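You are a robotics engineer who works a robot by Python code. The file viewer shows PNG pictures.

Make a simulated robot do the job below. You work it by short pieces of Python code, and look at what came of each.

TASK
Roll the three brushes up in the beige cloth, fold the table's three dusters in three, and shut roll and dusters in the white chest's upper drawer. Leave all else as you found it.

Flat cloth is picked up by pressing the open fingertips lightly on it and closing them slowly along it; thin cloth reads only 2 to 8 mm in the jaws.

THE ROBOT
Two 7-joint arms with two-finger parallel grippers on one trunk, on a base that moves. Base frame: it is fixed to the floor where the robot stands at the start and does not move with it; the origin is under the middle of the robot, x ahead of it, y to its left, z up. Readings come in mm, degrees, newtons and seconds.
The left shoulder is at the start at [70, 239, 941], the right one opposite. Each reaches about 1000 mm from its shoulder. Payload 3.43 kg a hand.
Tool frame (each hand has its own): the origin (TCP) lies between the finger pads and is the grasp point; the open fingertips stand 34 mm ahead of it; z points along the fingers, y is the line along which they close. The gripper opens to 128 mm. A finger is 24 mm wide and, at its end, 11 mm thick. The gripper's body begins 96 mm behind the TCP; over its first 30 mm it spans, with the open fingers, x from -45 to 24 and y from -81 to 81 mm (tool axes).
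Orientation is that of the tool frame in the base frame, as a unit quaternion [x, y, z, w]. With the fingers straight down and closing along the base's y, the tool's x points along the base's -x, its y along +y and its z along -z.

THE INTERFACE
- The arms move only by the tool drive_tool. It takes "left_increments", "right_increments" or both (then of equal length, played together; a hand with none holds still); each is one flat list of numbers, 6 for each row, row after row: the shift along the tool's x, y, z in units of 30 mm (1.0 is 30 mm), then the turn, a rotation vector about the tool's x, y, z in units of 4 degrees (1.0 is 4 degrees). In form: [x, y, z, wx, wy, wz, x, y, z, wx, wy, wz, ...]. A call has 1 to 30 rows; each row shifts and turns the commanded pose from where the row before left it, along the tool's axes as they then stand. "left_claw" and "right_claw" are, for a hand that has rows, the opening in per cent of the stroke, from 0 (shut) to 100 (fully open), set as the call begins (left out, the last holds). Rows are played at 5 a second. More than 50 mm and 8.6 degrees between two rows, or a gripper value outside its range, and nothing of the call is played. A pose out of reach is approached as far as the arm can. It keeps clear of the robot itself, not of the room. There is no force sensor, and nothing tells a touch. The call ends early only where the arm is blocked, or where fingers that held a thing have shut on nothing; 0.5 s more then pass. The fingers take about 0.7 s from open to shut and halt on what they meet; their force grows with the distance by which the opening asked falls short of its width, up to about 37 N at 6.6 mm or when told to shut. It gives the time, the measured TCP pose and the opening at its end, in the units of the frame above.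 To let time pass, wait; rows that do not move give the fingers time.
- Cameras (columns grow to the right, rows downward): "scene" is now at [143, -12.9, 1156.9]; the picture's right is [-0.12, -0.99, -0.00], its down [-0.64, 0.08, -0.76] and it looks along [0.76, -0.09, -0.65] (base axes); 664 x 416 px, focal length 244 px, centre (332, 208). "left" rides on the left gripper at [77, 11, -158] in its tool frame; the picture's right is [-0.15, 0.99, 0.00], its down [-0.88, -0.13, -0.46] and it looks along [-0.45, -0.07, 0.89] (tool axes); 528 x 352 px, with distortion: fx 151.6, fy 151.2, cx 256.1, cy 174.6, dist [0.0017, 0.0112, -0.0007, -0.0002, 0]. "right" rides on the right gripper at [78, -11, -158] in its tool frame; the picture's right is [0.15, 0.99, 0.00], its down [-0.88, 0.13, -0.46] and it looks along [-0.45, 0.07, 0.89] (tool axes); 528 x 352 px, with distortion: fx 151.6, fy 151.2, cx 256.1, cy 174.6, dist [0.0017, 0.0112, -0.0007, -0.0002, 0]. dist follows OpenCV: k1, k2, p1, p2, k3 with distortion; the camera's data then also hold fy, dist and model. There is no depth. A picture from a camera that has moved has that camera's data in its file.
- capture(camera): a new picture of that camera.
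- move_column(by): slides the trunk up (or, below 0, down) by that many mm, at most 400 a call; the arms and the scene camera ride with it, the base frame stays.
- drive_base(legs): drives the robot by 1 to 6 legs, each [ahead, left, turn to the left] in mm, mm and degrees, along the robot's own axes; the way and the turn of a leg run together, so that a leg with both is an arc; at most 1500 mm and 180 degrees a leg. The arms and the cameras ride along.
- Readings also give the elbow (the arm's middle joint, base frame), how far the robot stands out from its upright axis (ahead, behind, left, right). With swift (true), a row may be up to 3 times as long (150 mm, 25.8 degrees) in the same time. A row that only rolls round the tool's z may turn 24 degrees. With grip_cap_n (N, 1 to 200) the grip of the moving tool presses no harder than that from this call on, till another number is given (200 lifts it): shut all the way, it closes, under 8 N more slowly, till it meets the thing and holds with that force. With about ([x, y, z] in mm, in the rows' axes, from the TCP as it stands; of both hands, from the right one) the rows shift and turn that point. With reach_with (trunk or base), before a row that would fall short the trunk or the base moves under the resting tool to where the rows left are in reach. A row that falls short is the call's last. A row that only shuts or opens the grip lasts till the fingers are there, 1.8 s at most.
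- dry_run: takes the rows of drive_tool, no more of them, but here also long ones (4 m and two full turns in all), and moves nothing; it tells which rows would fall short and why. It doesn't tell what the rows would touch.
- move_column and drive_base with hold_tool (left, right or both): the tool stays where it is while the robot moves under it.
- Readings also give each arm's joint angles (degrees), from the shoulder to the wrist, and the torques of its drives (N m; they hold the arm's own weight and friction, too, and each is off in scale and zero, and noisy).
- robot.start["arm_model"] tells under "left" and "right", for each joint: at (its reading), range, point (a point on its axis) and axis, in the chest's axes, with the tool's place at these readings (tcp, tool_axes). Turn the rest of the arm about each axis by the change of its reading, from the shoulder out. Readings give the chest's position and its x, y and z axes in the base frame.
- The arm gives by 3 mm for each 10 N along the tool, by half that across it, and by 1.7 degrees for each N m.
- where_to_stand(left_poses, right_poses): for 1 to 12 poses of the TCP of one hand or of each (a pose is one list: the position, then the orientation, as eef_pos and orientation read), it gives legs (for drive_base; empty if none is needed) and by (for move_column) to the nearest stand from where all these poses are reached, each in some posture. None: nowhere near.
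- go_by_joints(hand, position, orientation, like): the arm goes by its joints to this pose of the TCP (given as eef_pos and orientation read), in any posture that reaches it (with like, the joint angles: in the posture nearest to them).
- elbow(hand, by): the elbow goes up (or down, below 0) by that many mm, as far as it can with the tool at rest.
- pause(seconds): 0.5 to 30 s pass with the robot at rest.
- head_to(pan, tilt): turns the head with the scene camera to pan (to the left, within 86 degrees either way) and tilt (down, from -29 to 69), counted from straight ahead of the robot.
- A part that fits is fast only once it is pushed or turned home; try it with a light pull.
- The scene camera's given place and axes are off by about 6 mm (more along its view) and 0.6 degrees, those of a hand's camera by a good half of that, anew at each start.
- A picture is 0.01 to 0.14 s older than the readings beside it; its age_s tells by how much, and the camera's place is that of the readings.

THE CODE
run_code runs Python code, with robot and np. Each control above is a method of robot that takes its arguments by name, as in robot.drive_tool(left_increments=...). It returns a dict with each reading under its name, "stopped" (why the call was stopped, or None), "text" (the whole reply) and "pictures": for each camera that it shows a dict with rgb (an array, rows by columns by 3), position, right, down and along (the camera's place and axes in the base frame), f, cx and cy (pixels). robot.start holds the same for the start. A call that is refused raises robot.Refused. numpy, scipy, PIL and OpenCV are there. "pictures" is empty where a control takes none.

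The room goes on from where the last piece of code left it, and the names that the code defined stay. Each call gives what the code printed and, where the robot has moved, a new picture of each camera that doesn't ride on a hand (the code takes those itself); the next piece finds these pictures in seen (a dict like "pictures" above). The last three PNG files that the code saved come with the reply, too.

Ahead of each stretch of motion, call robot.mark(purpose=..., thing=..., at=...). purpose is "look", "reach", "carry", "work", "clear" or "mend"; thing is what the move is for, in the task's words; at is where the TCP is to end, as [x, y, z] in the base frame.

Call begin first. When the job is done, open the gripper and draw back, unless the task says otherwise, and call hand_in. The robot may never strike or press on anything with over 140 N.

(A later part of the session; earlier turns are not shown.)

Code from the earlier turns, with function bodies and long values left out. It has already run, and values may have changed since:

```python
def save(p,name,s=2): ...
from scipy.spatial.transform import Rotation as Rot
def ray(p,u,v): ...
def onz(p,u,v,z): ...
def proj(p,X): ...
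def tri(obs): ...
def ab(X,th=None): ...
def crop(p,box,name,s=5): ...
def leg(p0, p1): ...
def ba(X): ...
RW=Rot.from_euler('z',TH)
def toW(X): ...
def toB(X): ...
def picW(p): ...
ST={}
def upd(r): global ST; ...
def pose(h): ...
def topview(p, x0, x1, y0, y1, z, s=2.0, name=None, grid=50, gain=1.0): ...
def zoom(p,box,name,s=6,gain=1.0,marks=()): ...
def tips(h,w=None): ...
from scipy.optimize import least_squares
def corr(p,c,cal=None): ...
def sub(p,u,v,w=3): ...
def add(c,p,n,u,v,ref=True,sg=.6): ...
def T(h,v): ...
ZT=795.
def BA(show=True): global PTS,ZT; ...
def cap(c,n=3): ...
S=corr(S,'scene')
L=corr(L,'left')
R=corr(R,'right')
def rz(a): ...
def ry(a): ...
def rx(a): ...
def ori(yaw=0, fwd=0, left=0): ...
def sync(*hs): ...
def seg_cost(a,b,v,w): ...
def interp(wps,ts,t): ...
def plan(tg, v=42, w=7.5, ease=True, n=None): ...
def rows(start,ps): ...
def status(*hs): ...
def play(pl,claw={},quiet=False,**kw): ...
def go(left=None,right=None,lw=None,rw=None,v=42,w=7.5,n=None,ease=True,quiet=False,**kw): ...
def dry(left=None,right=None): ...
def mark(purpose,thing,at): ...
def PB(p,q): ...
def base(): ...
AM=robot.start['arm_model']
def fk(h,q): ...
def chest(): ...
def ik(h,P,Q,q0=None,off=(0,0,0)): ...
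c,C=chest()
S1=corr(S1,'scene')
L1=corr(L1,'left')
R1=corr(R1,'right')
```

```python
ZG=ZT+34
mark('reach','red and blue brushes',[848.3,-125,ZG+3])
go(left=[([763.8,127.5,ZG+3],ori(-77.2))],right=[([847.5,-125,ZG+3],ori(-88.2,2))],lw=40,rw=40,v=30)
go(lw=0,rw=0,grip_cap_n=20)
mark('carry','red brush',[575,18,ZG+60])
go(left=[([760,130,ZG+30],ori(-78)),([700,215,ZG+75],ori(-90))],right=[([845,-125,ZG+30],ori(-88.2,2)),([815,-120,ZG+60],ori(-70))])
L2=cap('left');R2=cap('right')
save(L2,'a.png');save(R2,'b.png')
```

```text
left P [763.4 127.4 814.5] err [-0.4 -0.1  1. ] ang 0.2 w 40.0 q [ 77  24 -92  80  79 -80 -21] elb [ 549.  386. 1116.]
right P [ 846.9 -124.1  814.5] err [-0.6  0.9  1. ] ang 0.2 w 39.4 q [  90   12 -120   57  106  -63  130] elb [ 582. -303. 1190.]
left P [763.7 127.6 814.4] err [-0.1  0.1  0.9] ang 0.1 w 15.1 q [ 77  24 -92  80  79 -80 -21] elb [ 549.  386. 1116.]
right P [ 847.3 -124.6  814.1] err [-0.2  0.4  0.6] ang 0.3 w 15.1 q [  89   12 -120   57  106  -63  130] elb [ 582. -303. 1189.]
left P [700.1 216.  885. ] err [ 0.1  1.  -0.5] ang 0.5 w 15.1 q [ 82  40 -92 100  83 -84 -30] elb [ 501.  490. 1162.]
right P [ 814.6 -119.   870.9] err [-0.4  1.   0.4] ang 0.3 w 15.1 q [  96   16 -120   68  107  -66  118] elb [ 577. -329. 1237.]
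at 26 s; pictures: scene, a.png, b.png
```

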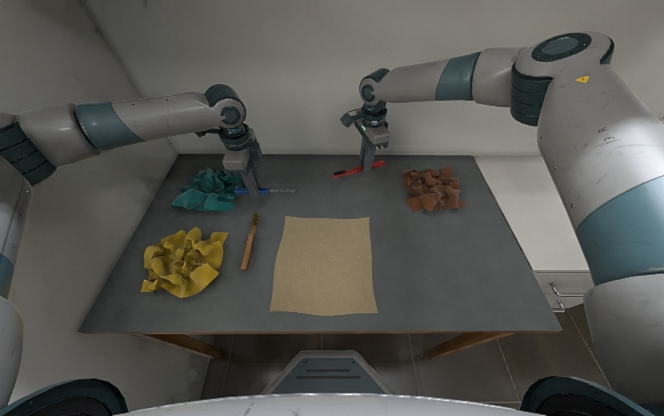

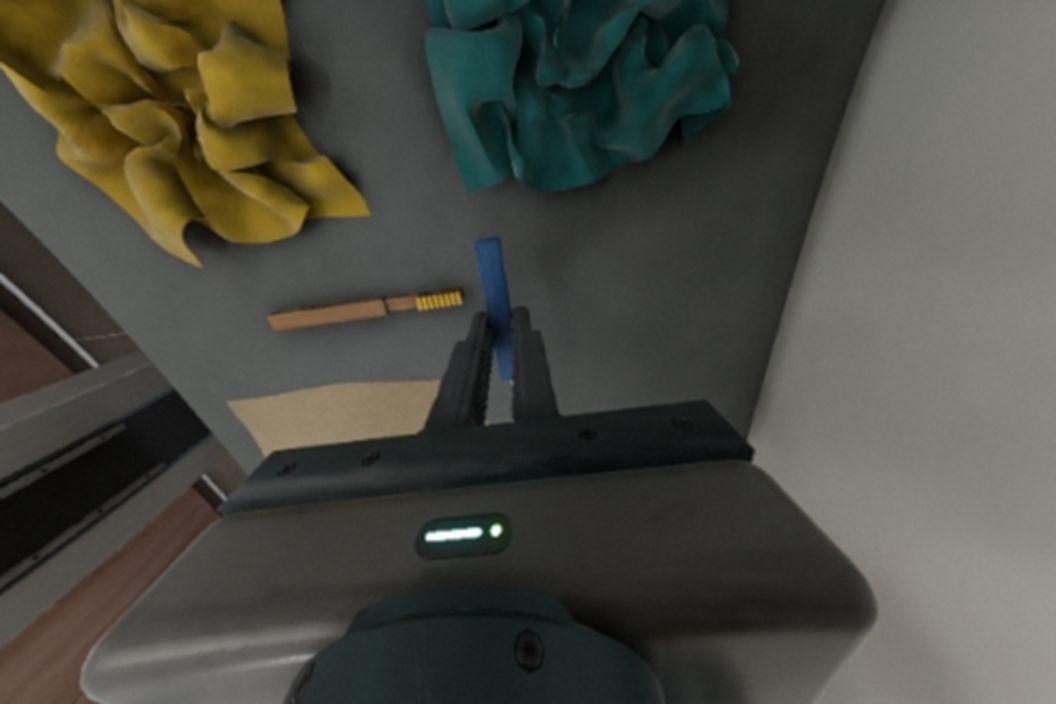

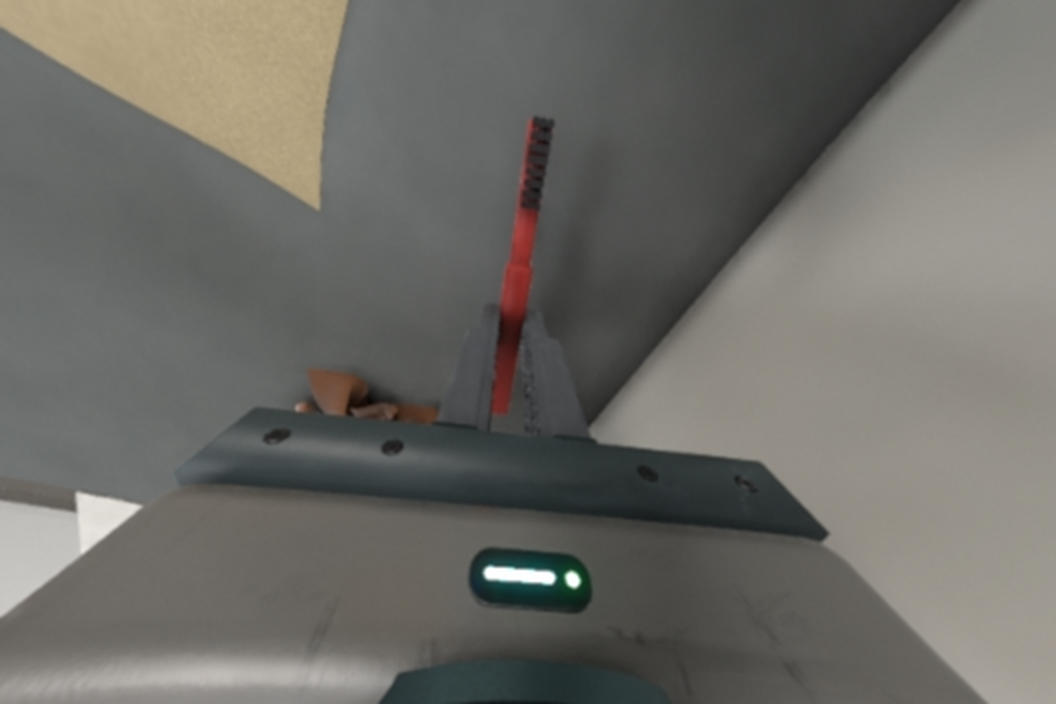

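```python
mark('carry','red brush',[576,18,ZG+5])
go(right=[([690,-50,ZG+60],ori(10)),([585,14,ZG+35],ori(82)),([576,18,ZG+18],ori(89.4)),([576,18,ZG+5],ori(89.4))],w=8.2)
mark('clear','red brush',[640,-200,ZG+90])
go(rw=24)
go(right=[([576,18,ZG+35],ori(89.4)),([640,-190,ZG+90],ori(89.4))],quiet=True)
S2=cap('scene')
topview(S2,450,700,-160,160,ZT+12,3,'a.png',gain=1.4,grid=25)
```

```text
right P [575.3  19.6 815.9] err [-0.7  1.6  0.4] ang 0.5 w 15.1 q [  93    8 -120  106   84  -61   10] elb [ 585. -275. 1220.]
right P [575.3  19.5 815.9] err [-0.7  1.5  0.4] ang 0.5 w 24.1 q [  93    8 -120  106   84  -61   10] elb [ 585. -275. 1220.]
at 34 s; pictures: scene, a.png
```

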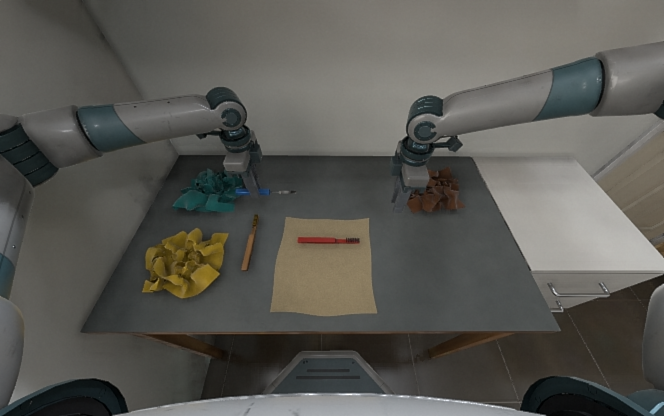

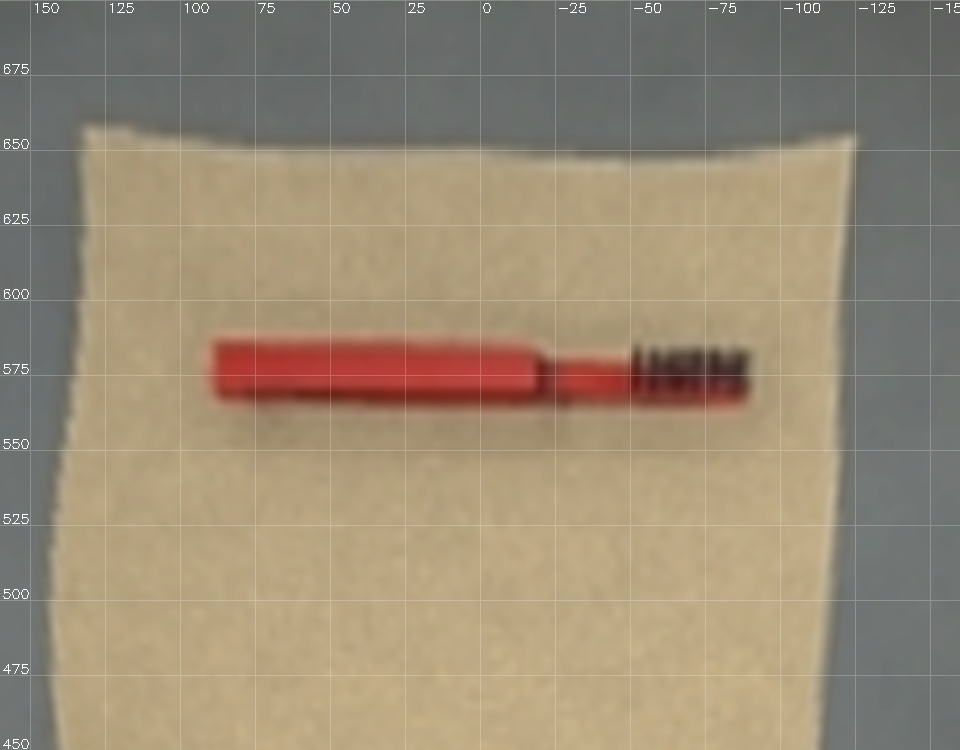

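```python
mark('carry','blue brush',[558.5,29,ZG+13])
go(left=[([570,45,ZG+42],ori(-90.6)),([558.5,29,ZG+25],ori(-90.6)),([558.5,29,ZG+13],ori(-90.6))])
go(lw=24,quiet=True)
mark('reach','wooden brush',[550,223.5,ZG+3])
go(left=[([558.5,32,ZG+38],ori(-88)),([550,215,ZG+50],ori(-8)),([550,223.5,ZG+35],ori(0))],lw=40,w=8.2)
L3=cap('left');S3=cap('scene')
topview(S3,450,700,-160,260,ZT+12,3,'a.png',gain=1.4,grid=25)
topview(L3,450,700,100,300,ZT+12,3,'b.png',gain=1.4,grid=25)
```

```text
left P [557.9  29.  827. ] err [-0.6  0.   3.5] ang 0.2 w 15.1 q [ 74  22 -96 115  71 -85   4] elb [ 550.  366. 1103.]
STOPPED stopped in row 13 (left hand): the arm was blocked; the commanded pose is now the measured one
left P [548.1 196.1 854.7] err [ -1.9 -27.4   9.2] ang 5.6 w 40.0 q [ 69  47 -86 127  72 -88  74] elb [ 453.  528. 1105.]
Traceback (most recent call last):
  File "code18", line 6, in <module>
    go(left=[([558.5,32,ZG+38],ori(-88)),([550,215,ZG+50],ori(-8)),([550,223.5,ZG+35],ori(0))],lw=40,w=8.2)
    ~~^^^^^^^^^^^^^^^^^^^^^^^^^^^^^^^^^^^^^^^^^^^^^^^^^^^^^^^^^^^^^^^^^^^^^^^^^^^^^^^^^^^^^^^^^^^^^^^^^^^^^
  File "code12", line 63, in go
    return play(plan(tg,v,w,ease,n),cl,quiet,**kw)
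  File "code12", line 53, in play
    print('STOPPED',r['stopped']);status(*pl);sync(*pl);raise RuntimeError('stopped')
                                                        ^^^^^^^^^^^^^^^^^^^^^^^^^^^^^
RuntimeError: stopped
at 40 s; pictures: scene
```

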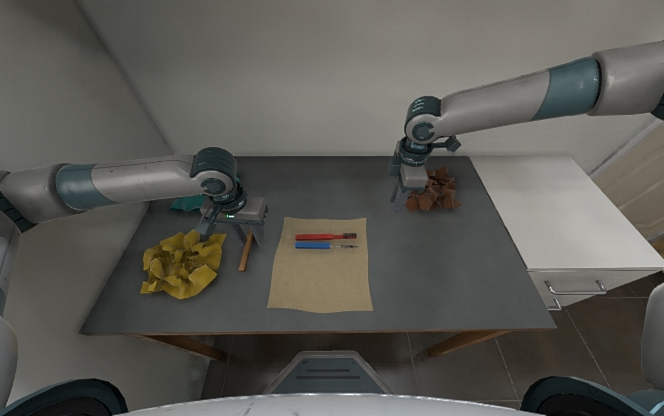

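```python
print(ST['text']);print(base())
S3=cap('scene');L3=cap('left')
topview(S3,320,970,-600,620,ZT+2,1.1,'a.png',gain=1.4,grid=50)
topview(L3,450,700,100,300,ZT+12,3,'b.png',gain=1.4,grid=25)
save(L3,'c.png')
```

```text
time: 40.2
left_eef_pos: [1316.6, 412.4, 854.7]
left_orientation: [0.46, 0.888, -0.007, -0.002]
left_grip_width: 40.0
left_joint angles: [68.7, 47.4, -85.8, 126.8, 71.6, -88.3, 73.8]
left_joint torques: [18.6, 4.3, 7.35, 2.68, 0.01, 0.31, 0.01]
left_elbow: [1506.0, 701.0, 1105.0]
right_eef_pos: [1077.4, 89.5, 902.4]
right_orientation: [-0.339, 0.941, 0.001, -0.001]
right_grip_width: 24.1
right_joint angles: [103.5, 35.6, -121.4, 111.8, 91.9, -64.7, -16.4]
right_joint torques: [28.17, -1.43, 6.54, -1.02, -0.07, 0.17, 0.21]
right_elbow: [788.0, 4.0, 1285.0]
left joints allow a turn about the tool's z of: [250.0, -100.0]
trunk travel left (down, up): [-697.0, 243.0]
robot x, y, heading: [862.8, 632.6, -49.5]
stands out: [620.0, 300.0, 600.0, 550.0]
chest position: [862.9, 627.8, 1216.5]
chest axes: [[0.6491, -0.7607, -0.0016], [0.7607, 0.6491, 0.0039], [-0.0019, -0.0037, 1.0]]
head pan, tilt: [-0.1, 52.0]
stopped in row 13 (left hand): the arm was blocked; the commanded pose is now the measured one
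[84.9 -3.5 -0.3]
at 40 s; pictures: a.png, b.png, c.png
```

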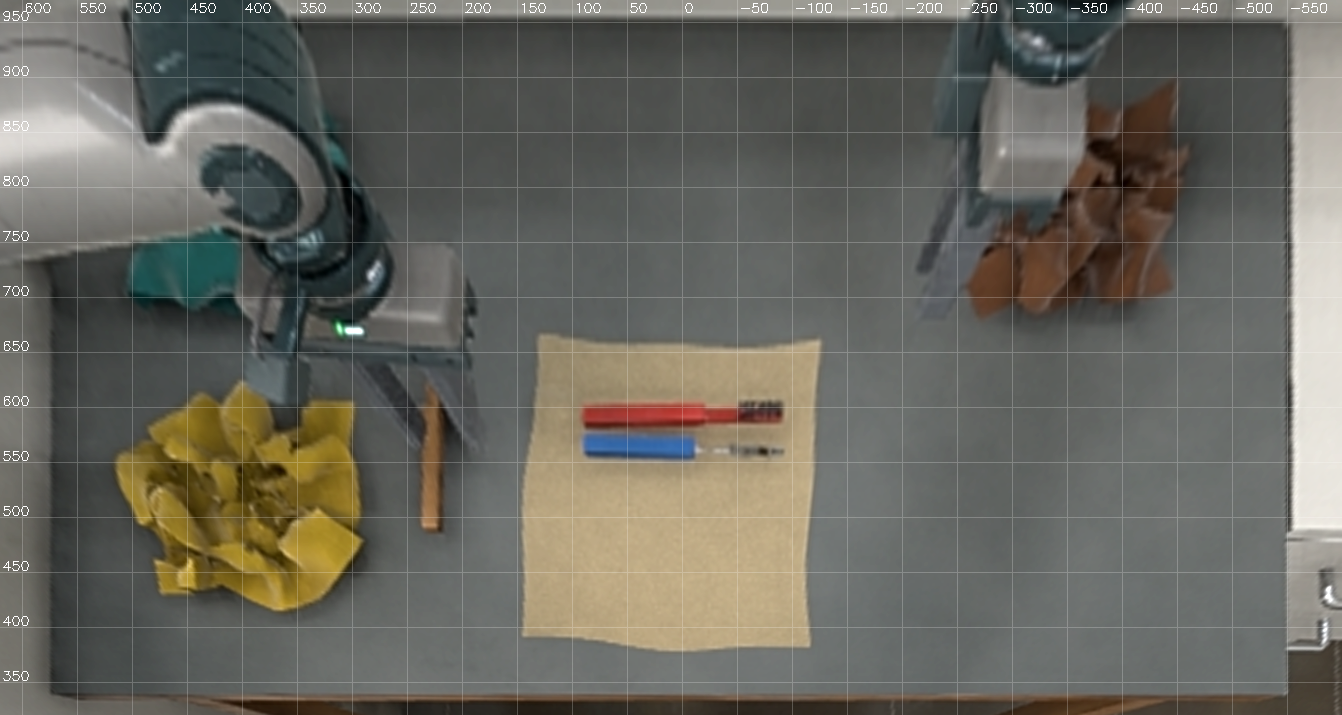

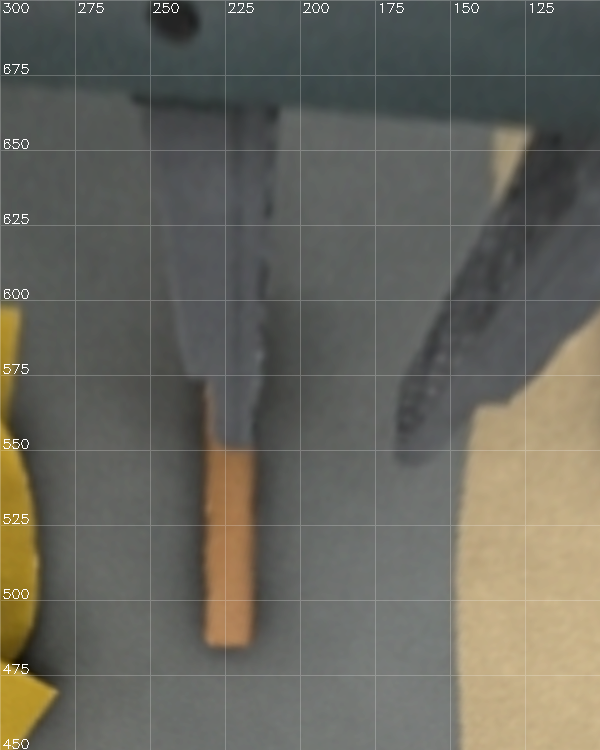

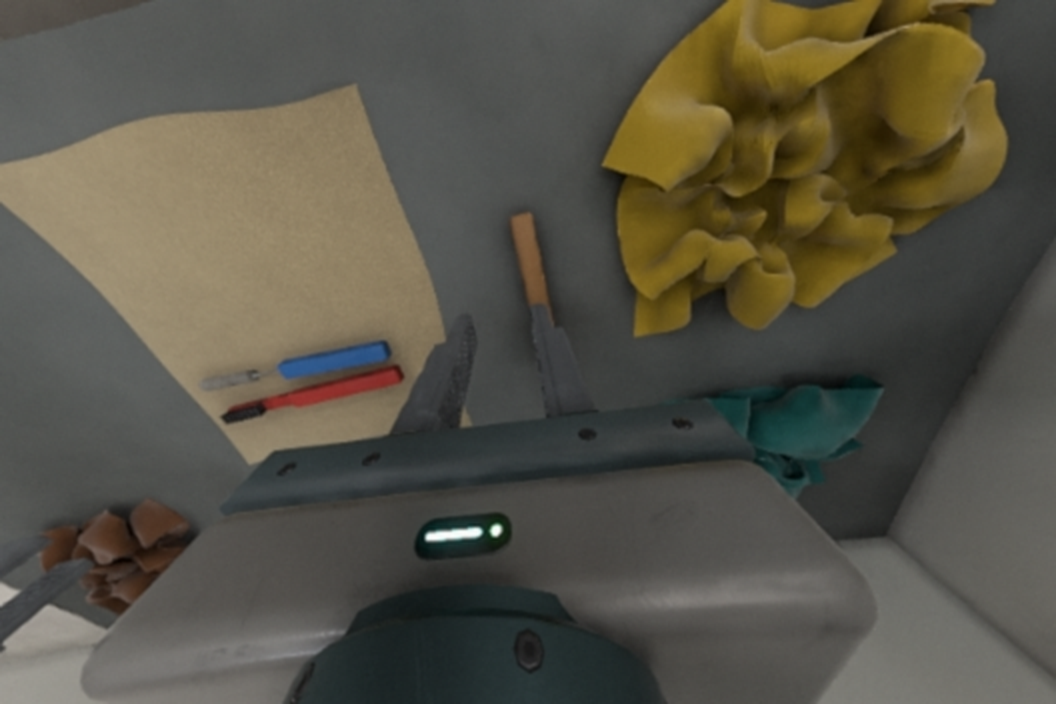

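```python
def circle(h,P,Q,off=(0,0,0)):
    c,C=chest();c=c+np.array(off);sh=c+C.apply(AM[h]['point'][1]);wr=np.array(P)-Q.apply([0,0,236])
    a=np.linalg.norm(np.array(AM[h]['point'][3])-AM[h]['point'][1]);b=np.linalg.norm(np.array(AM[h]['point'][5])-AM[h]['point'][3])
    d=np.linalg.norm(wr-sh);n=(wr-sh)/d;l=(a*a-b*b+d*d)/2/d;r=np.sqrt(max(a*a-l*l,0));ce=sh+l*n
    up=np.array([0,0,1.])-n*n[2];up/=np.linalg.norm(up);out=np.cross(up,n)*(1 if h=='left' else -1)
    return lambda deg:ce+r*(np.cos(np.radians(deg))*out+np.sin(np.radians(deg))*up)
for P,Q in[(pose('left')),([550,223.5,813],ori(0)),([550,205,855],ori(0,-15)),([555,223.5,816],ori(0,-15))]:
    f=circle('left',P,Q);print([f(d).round() for d in(-15,0,15,30,45,60)])
print(onz(L3,470,220,ZT), onz(L3,444,269,ZT))
topview(L3,500,700,-130,150,ZT+14,4,'b.png',gain=1.4,grid=25)
```

```text
[array([ 435.,  516., 1050.]), array([ 461.,  524., 1128.]), array([ 485.,  511., 1206.]), array([ 505.,  478., 1278.]), array([ 521.,  426., 1340.]), array([ 530.,  360., 1388.])]
[array([ 405.,  528., 1027.]), array([ 437.,  538., 1101.]), array([ 469.,  527., 1175.]), array([ 497.,  495., 1244.]), array([ 521.,  445., 1303.]), array([ 539.,  380., 1349.])]
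[array([ 451.,  502., 1056.]), array([ 474.,  511., 1129.]), array([ 495.,  499., 1203.]), array([ 513.,  468., 1271.]), array([ 527.,  420., 1330.]), array([ 537.,  358., 1375.])]
[array([ 433.,  508., 1035.]), array([ 460.,  517., 1105.]), array([ 486.,  507., 1176.]), array([ 510.,  477., 1241.]), array([ 530.,  431., 1297.]), array([ 545.,  370., 1340.])]
[787.5 574.9 776.5] [950.5 573.  776.5]
at 40 s; pictures: b.png
```

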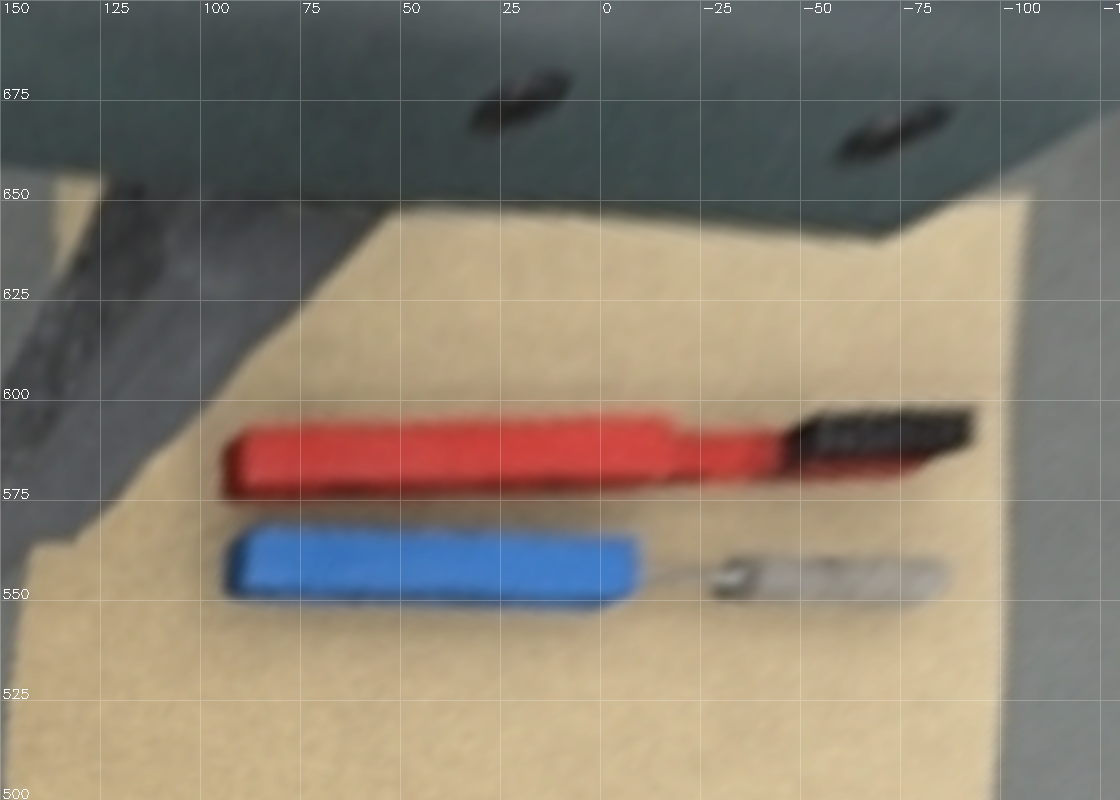

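```python
sync()
mark('mend','left elbow off the wall',[560,180,855])
go(left=[([562,180,855],ori(0,-5))])
upd(robot.elbow(hand='left',by=220));sync();status('left')
mark('reach','wooden brush',[553,223.5,ZG+3.5])
go(left=[([553,223.5,845],ori(0))])
```

```text
left P [564.  180.9 853.5] err [ 2.   0.9 -1.5] ang 0.3 w 40.0 q [ 70  43 -85 120  78 -91  77] elb [ 476.  502. 1102.]
left P [564.3 180.9 853.3] err [0. 0. 0.] ang 0.0 w 40.0 q [ 109   29 -139  120   92  -48   81] elb [ 530.  426. 1319.]
left P [552.8 223.6 845.2] err [-0.2  0.1  0.2] ang 0.3 w 40.0 q [ 106   40 -136  127   78  -54   86] elb [ 497.  491. 1286.]
at 45 s; pictures: scene
```

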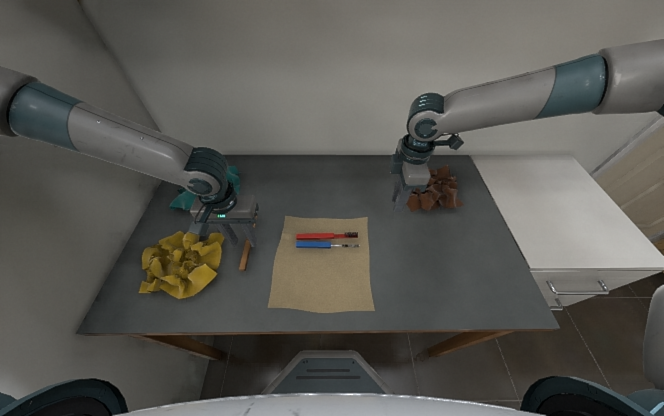

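```python
L4=cap('left');topview(L4,450,700,150,300,ZT+12,3,'b.png',gain=1.4,grid=25)
go(left=[([553,224,ZG+4.5],ori(0))],v=25)
go(lw=0,grip_cap_n=20)
mark('carry','wooden brush',[540,19,ZG+18])
go(left=[([556,205,ZG+40],ori(-3)),([542,50,ZG+45],ori(-82)),([540,19,ZG+32],ori(-90.6)),([540,19,ZG+18.5],ori(-90.6))],w=8.2)
L5=cap('left');save(L5,'a.png')
```

```text
left P [552.8 223.3 815.4] err [-0.2 -0.7  0.4] ang 0.3 w 40.0 q [  98   42 -130  125   74  -58   86] elb [ 494.  503. 1237.]
left P [552.7 223.8 815.6] err [-0.3 -0.2  0.6] ang 0.1 w 15.1 q [  98   42 -130  125   74  -58   85] elb [ 494.  503. 1237.]
left P [539.2  19.  829.3] err [-0.8  0.   0.3] ang 0.1 w 15.1 q [  96   14 -122  118   80  -60   15] elb [ 580.  308. 1239.]
at 51 s; pictures: scene, b.png, a.png
```

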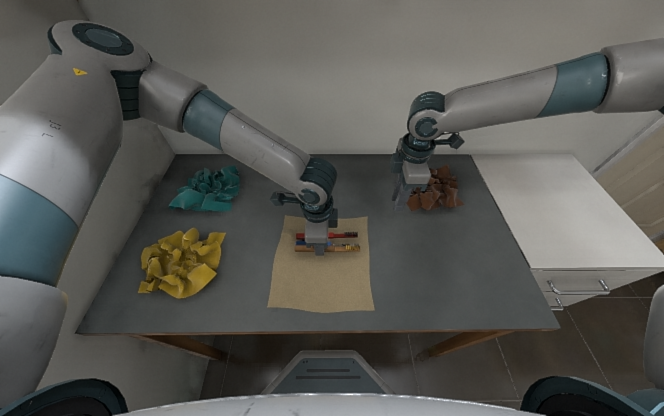

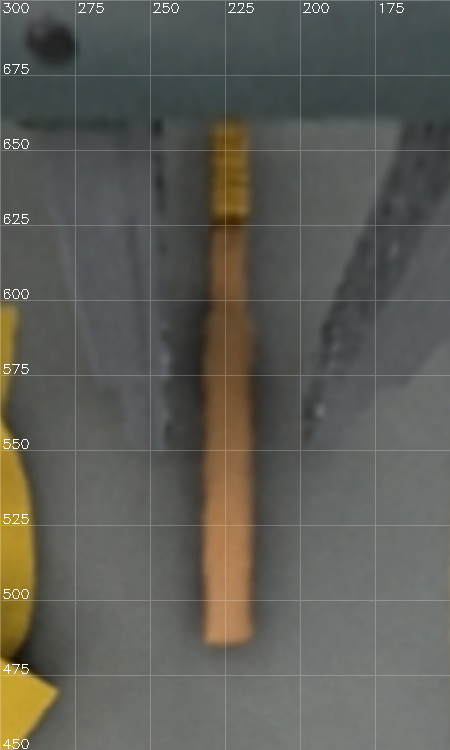

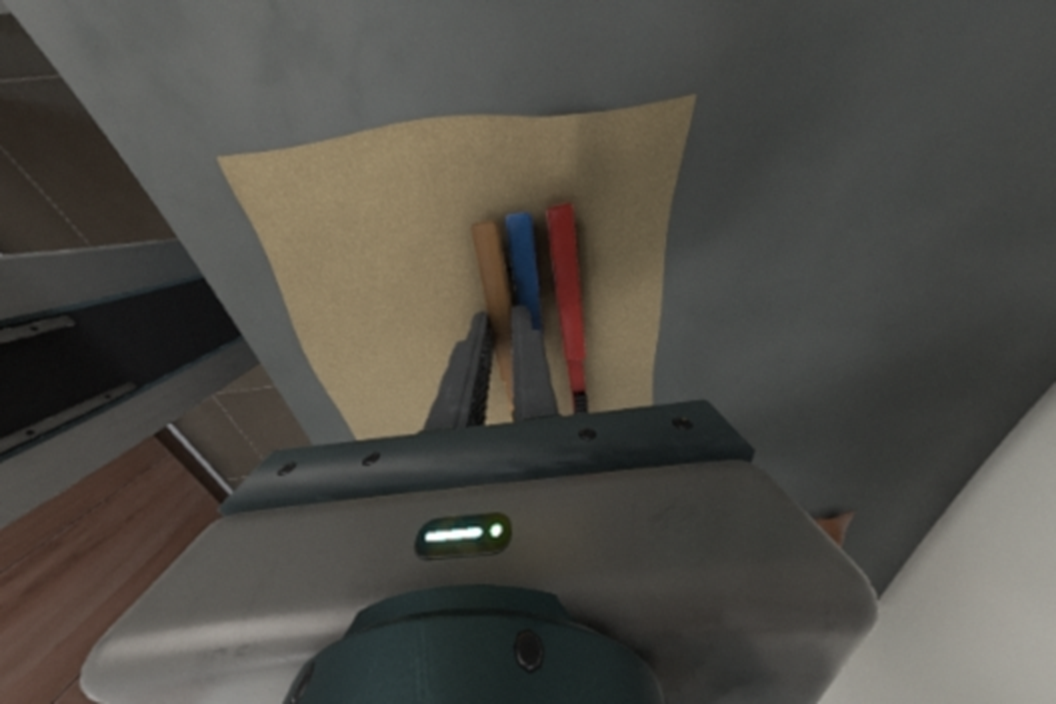

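```python
mark('work','three brushes',[558,22,ZG+8])
go(lw=24,quiet=True)
go(left=[([558,22,ZG+21],ori(-90.6))],lw=92,n=3,quiet=True)
L5=cap('left');topview(L5,480,680,-130,150,ZT+15,4,'a.png',gain=1.4,grid=25)
```

```text
at 53 s; pictures: scene, a.png
```

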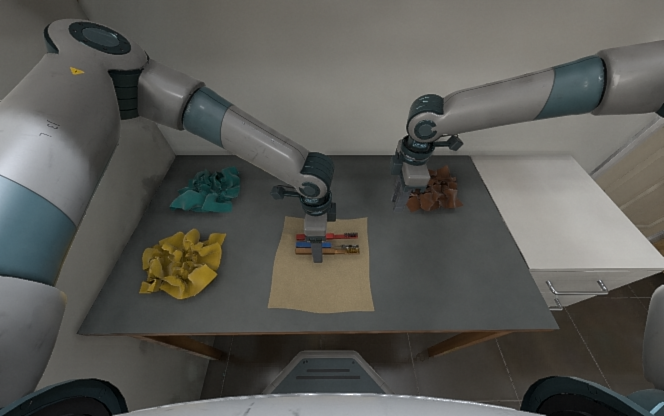

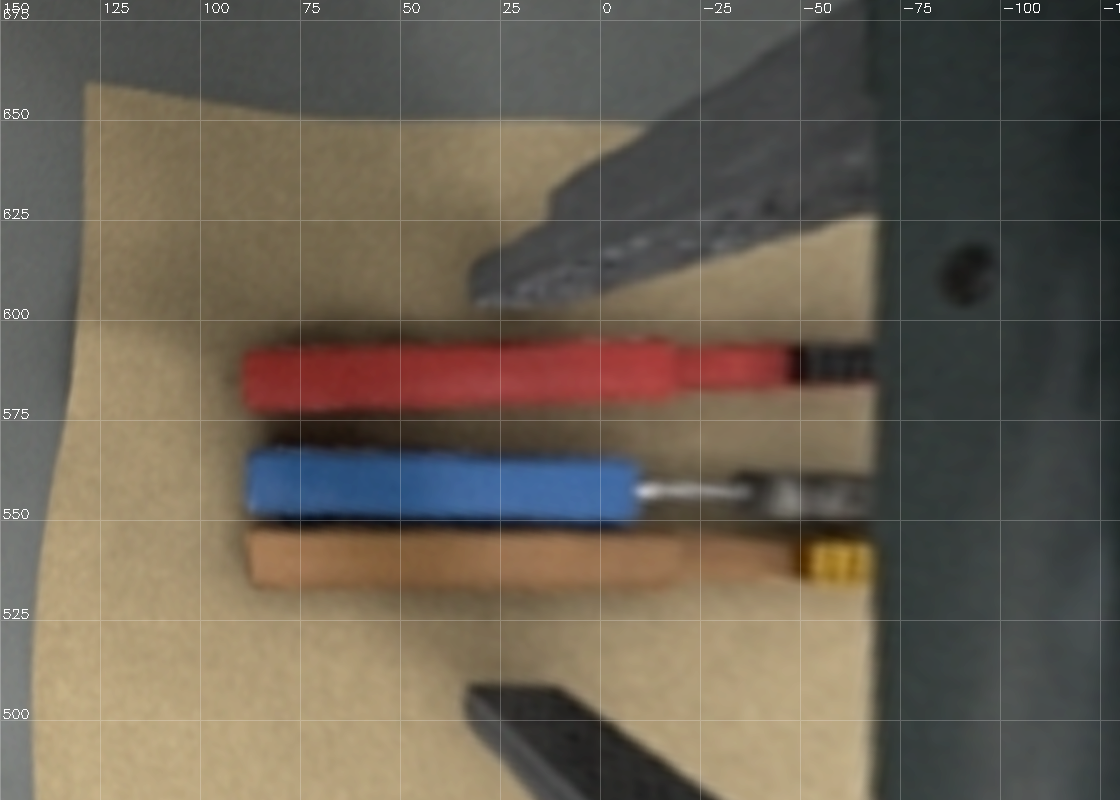

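```python
go(left=[([557,22,ZG+8],ori(-90.6))],v=20,quiet=True)
go(lw=47,grip_cap_n=6)
L5=cap('left');topview(L5,480,680,-130,150,ZT+15,4,'a.png',gain=1.4,grid=25)
```

```text
left P [556.6  22.1 818.4] err [-0.4  0.1 -0.1] ang 0.2 w 49.0 q [  95   14 -123  114   81  -59   12] elb [ 581.  308. 1234.]
at 57 s; pictures: scene, a.png
```

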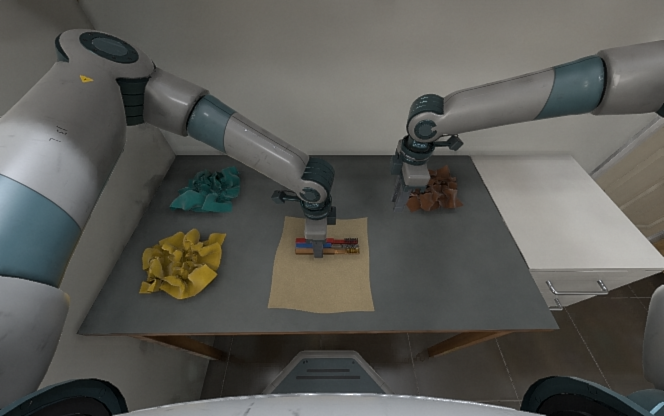

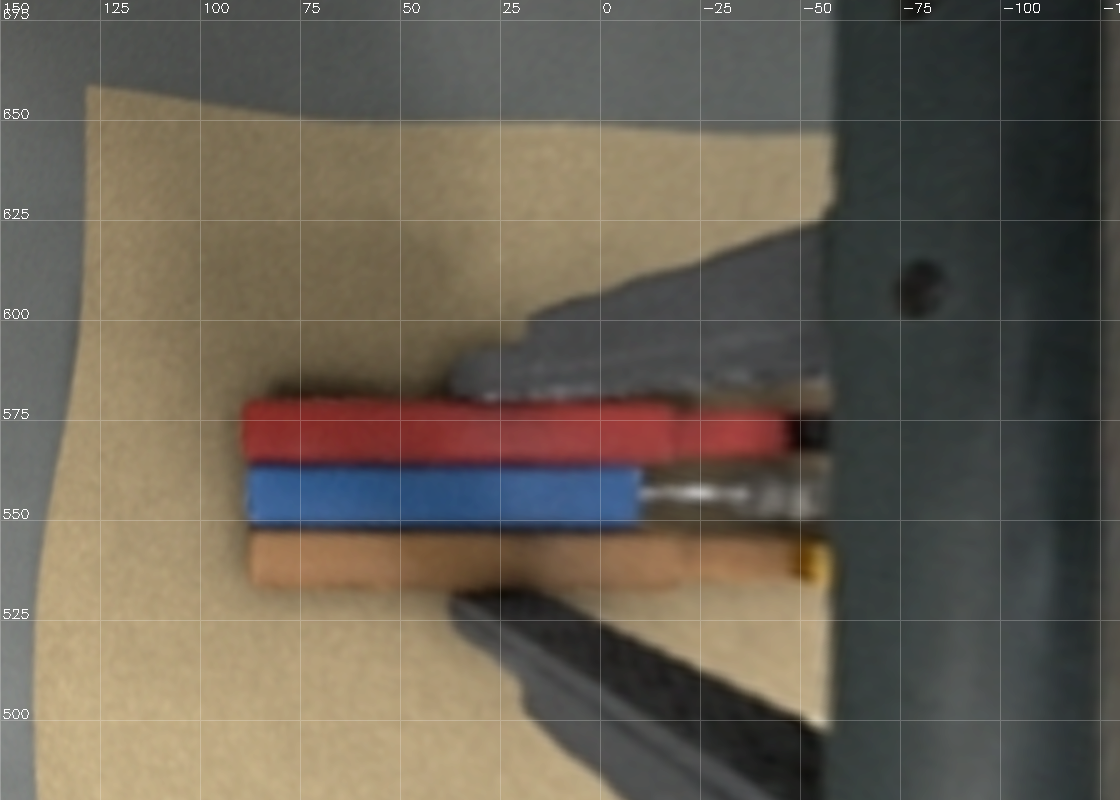

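```python
mark('reach','beige cloth, far edge',[652,78,ZG])
go(lw=62,quiet=True,grip_cap_n=200)
go(left=[([557,22,ZG+36],ori(-90.6)),([620,60,ZG+42],ori(-90))],right=[([645,-160,ZG+75],ori(90)),([650,-100,ZG+45],ori(90))],rw=32,quiet=True)
go(left=[([652,80,ZG+14],ori(-90)),([652,80,ZG+1],ori(-90))],right=[([649,-68,ZG+14],ori(90)),([649,-68,ZG+1],ori(90))],lw=32,v=25)
print(ST['left_joint torques'],ST['right_joint torques'])
L5=cap('left');R5=cap('right')
zoom(L5,(190,100,320,200),'a.png',8,1.5);zoom(R5,(190,100,320,200),'b.png',8,1.5)
```

```text
left P [651.2  80.6 815.4] err [-0.8  0.6  3.9] ang 0.3 w 32.2 q [  95   20 -123  102   88  -59   -9] elb [ 570.  357. 1231.]
right P [648.5 -67.7 814.9] err [-0.5  0.3  3.4] ang 0.2 w 31.9 q [  93   18 -120  101   87  -61   -8] elb [ 570. -353. 1218.]
[22.91, -3.44, 4.88, -0.94, -0.04, 0.56, 0.02] [26.64, -0.94, 5.14, 0.06, 0.02, 0.43, 0.16]
at 60 s; pictures: scene, a.png, b.png
```

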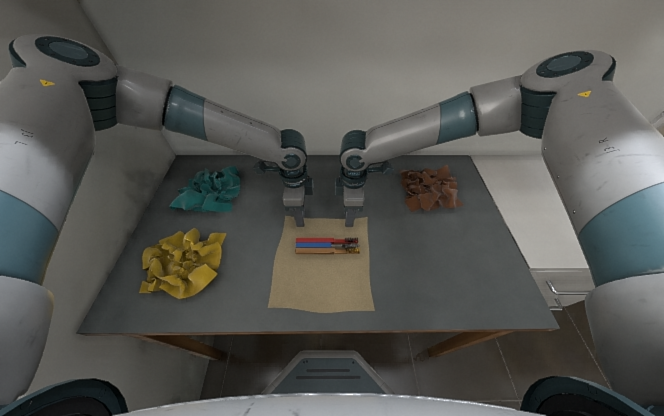

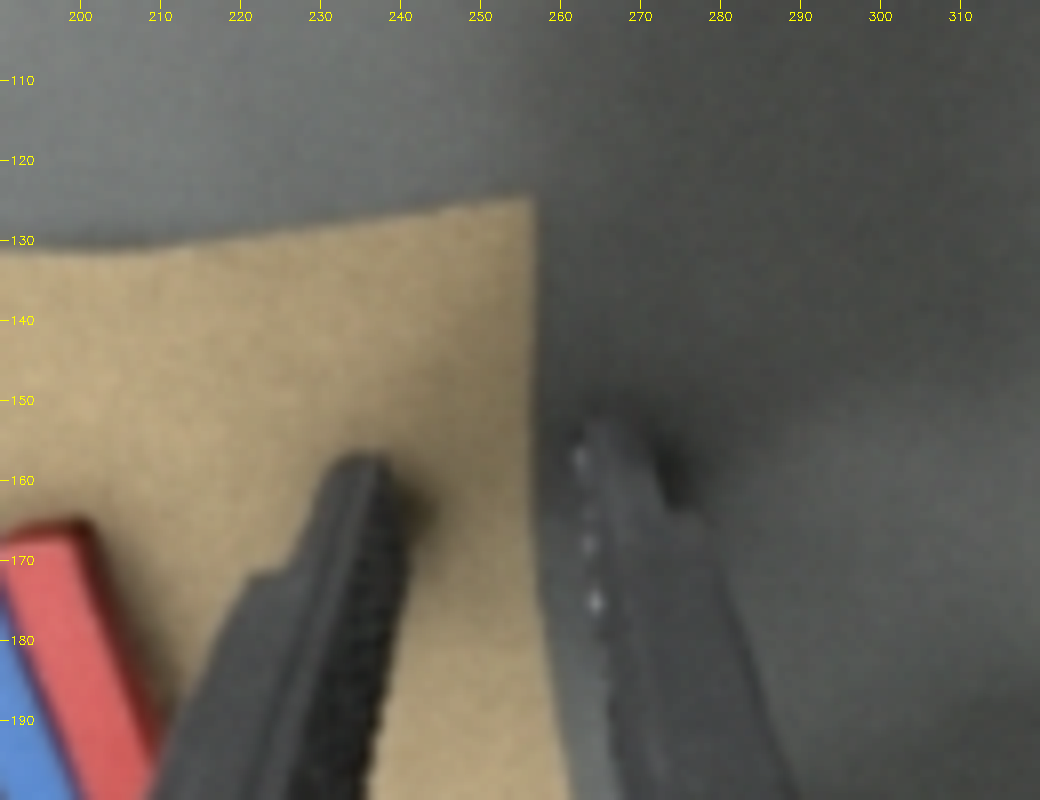

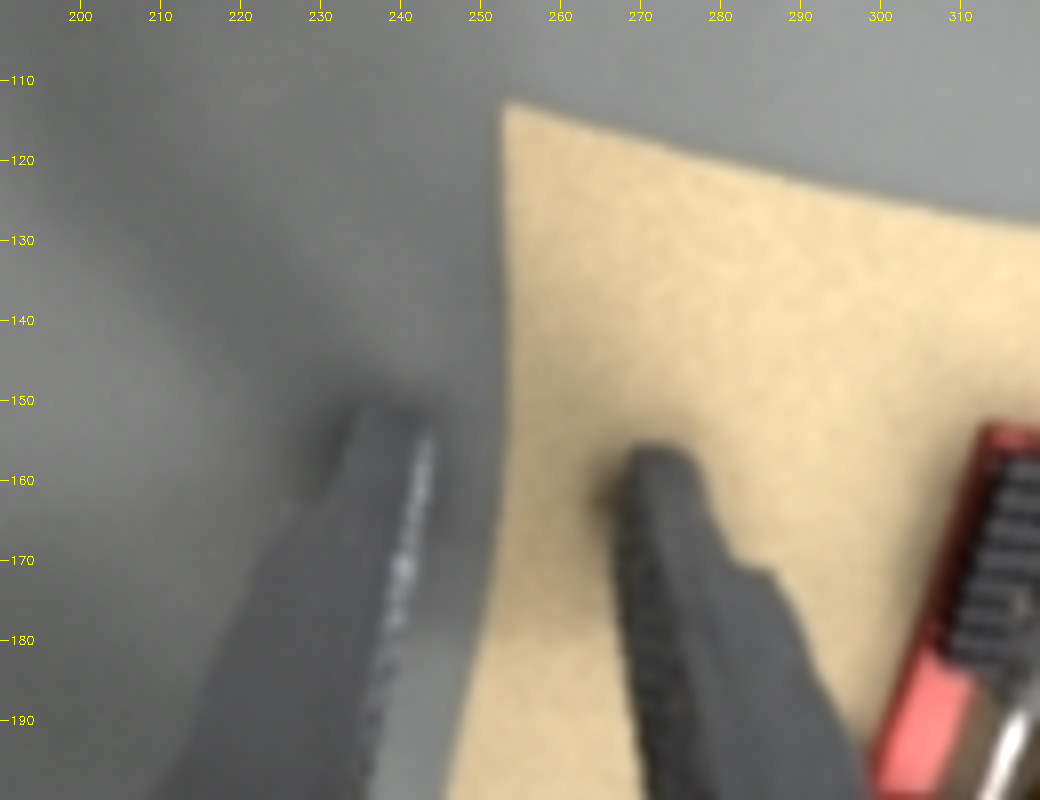

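```python
mark('work','beige cloth, far edge',[640,80,845])
go(left=[([650,80,813.3],ori(-90))],right=[([647,-68,812.8],ori(90))],lw=0,rw=0,grip_cap_n=7,n=1,quiet=True)
go(lw=0,rw=0,grip_cap_n=30)
L5=cap('left');R5=cap('right')
zoom(L5,(170,80,330,200),'a.png',7,1.5);zoom(R5,(170,80,330,200),'b.png',7,1.3)
```

```text
left P [649.6  80.4 815.6] err [-0.4  0.4  2.3] ang 0.2 w 0.0 q [  95   20 -123  102   88  -59   -9] elb [ 569.  359. 1230.]
right P [646.7 -67.4 814.9] err [-0.3  0.6  2.1] ang 0.3 w 0.8 q [  94   18 -121  101   87  -60   -8] elb [ 570. -353. 1220.]
at 63 s; pictures: scene, a.png, b.png
```

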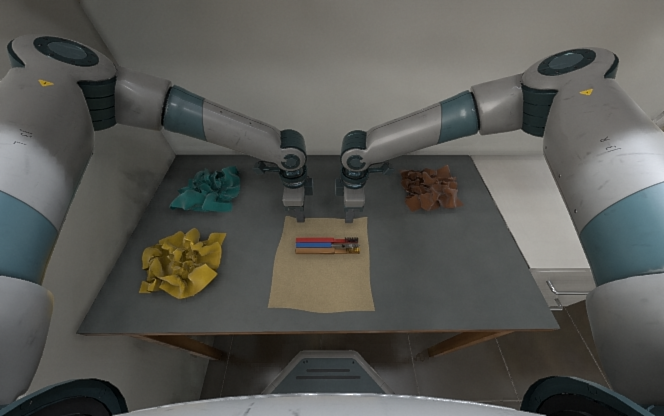

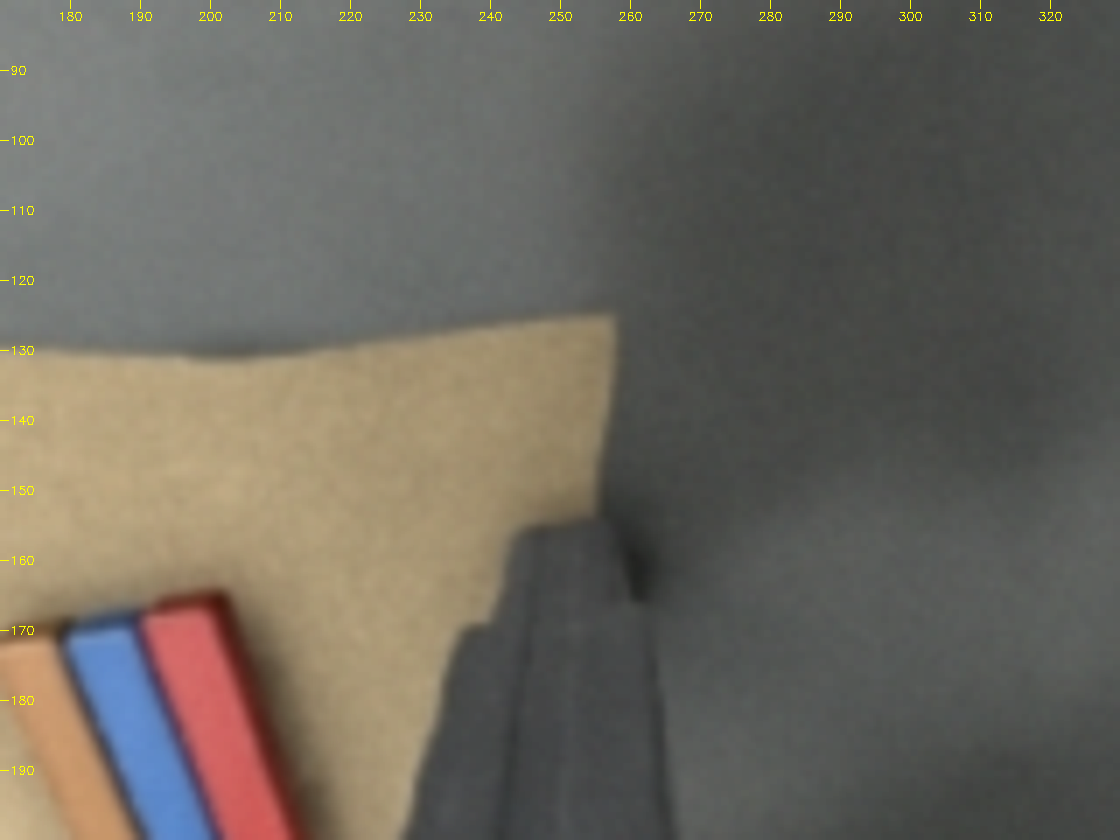

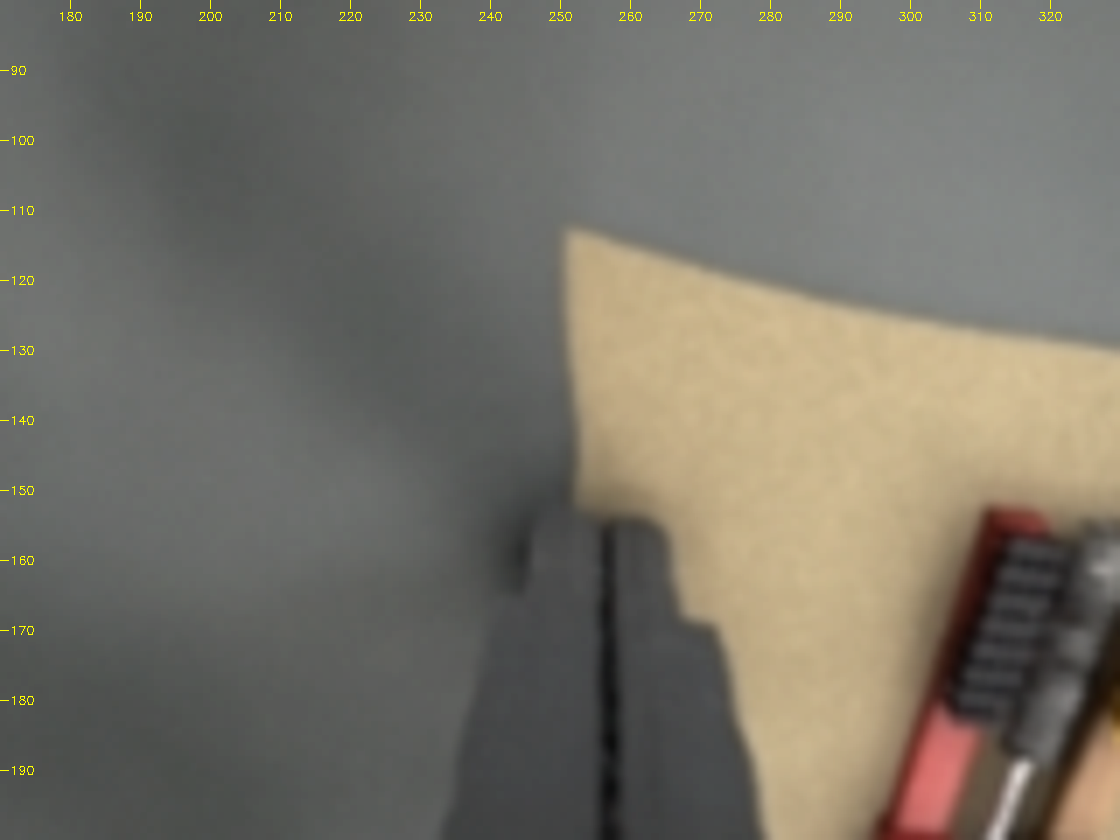

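```python
go(left=[([645,80,825],ori(-90))],right=[([642,-68,825],ori(90))],n=2)
L5=cap('left');R5=cap('right')
zoom(L5,(170,80,330,200),'a.png',7,1.5);zoom(R5,(170,80,330,200),'b.png',7,1.3)
```

```text
left P [644.3  81.  825. ] err [-0.7  1.   0. ] ang 0.2 w 0.0 q [  96   21 -123  104   88  -58   -8] elb [ 569.  360. 1240.]
right P [641.9 -67.8 825. ] err [-0.1  0.2  0. ] ang 0.1 w 0.4 q [  94   19 -120  103   88  -61   -7] elb [ 569. -356. 1228.]
at 65 s; pictures: scene, a.png, b.png
```

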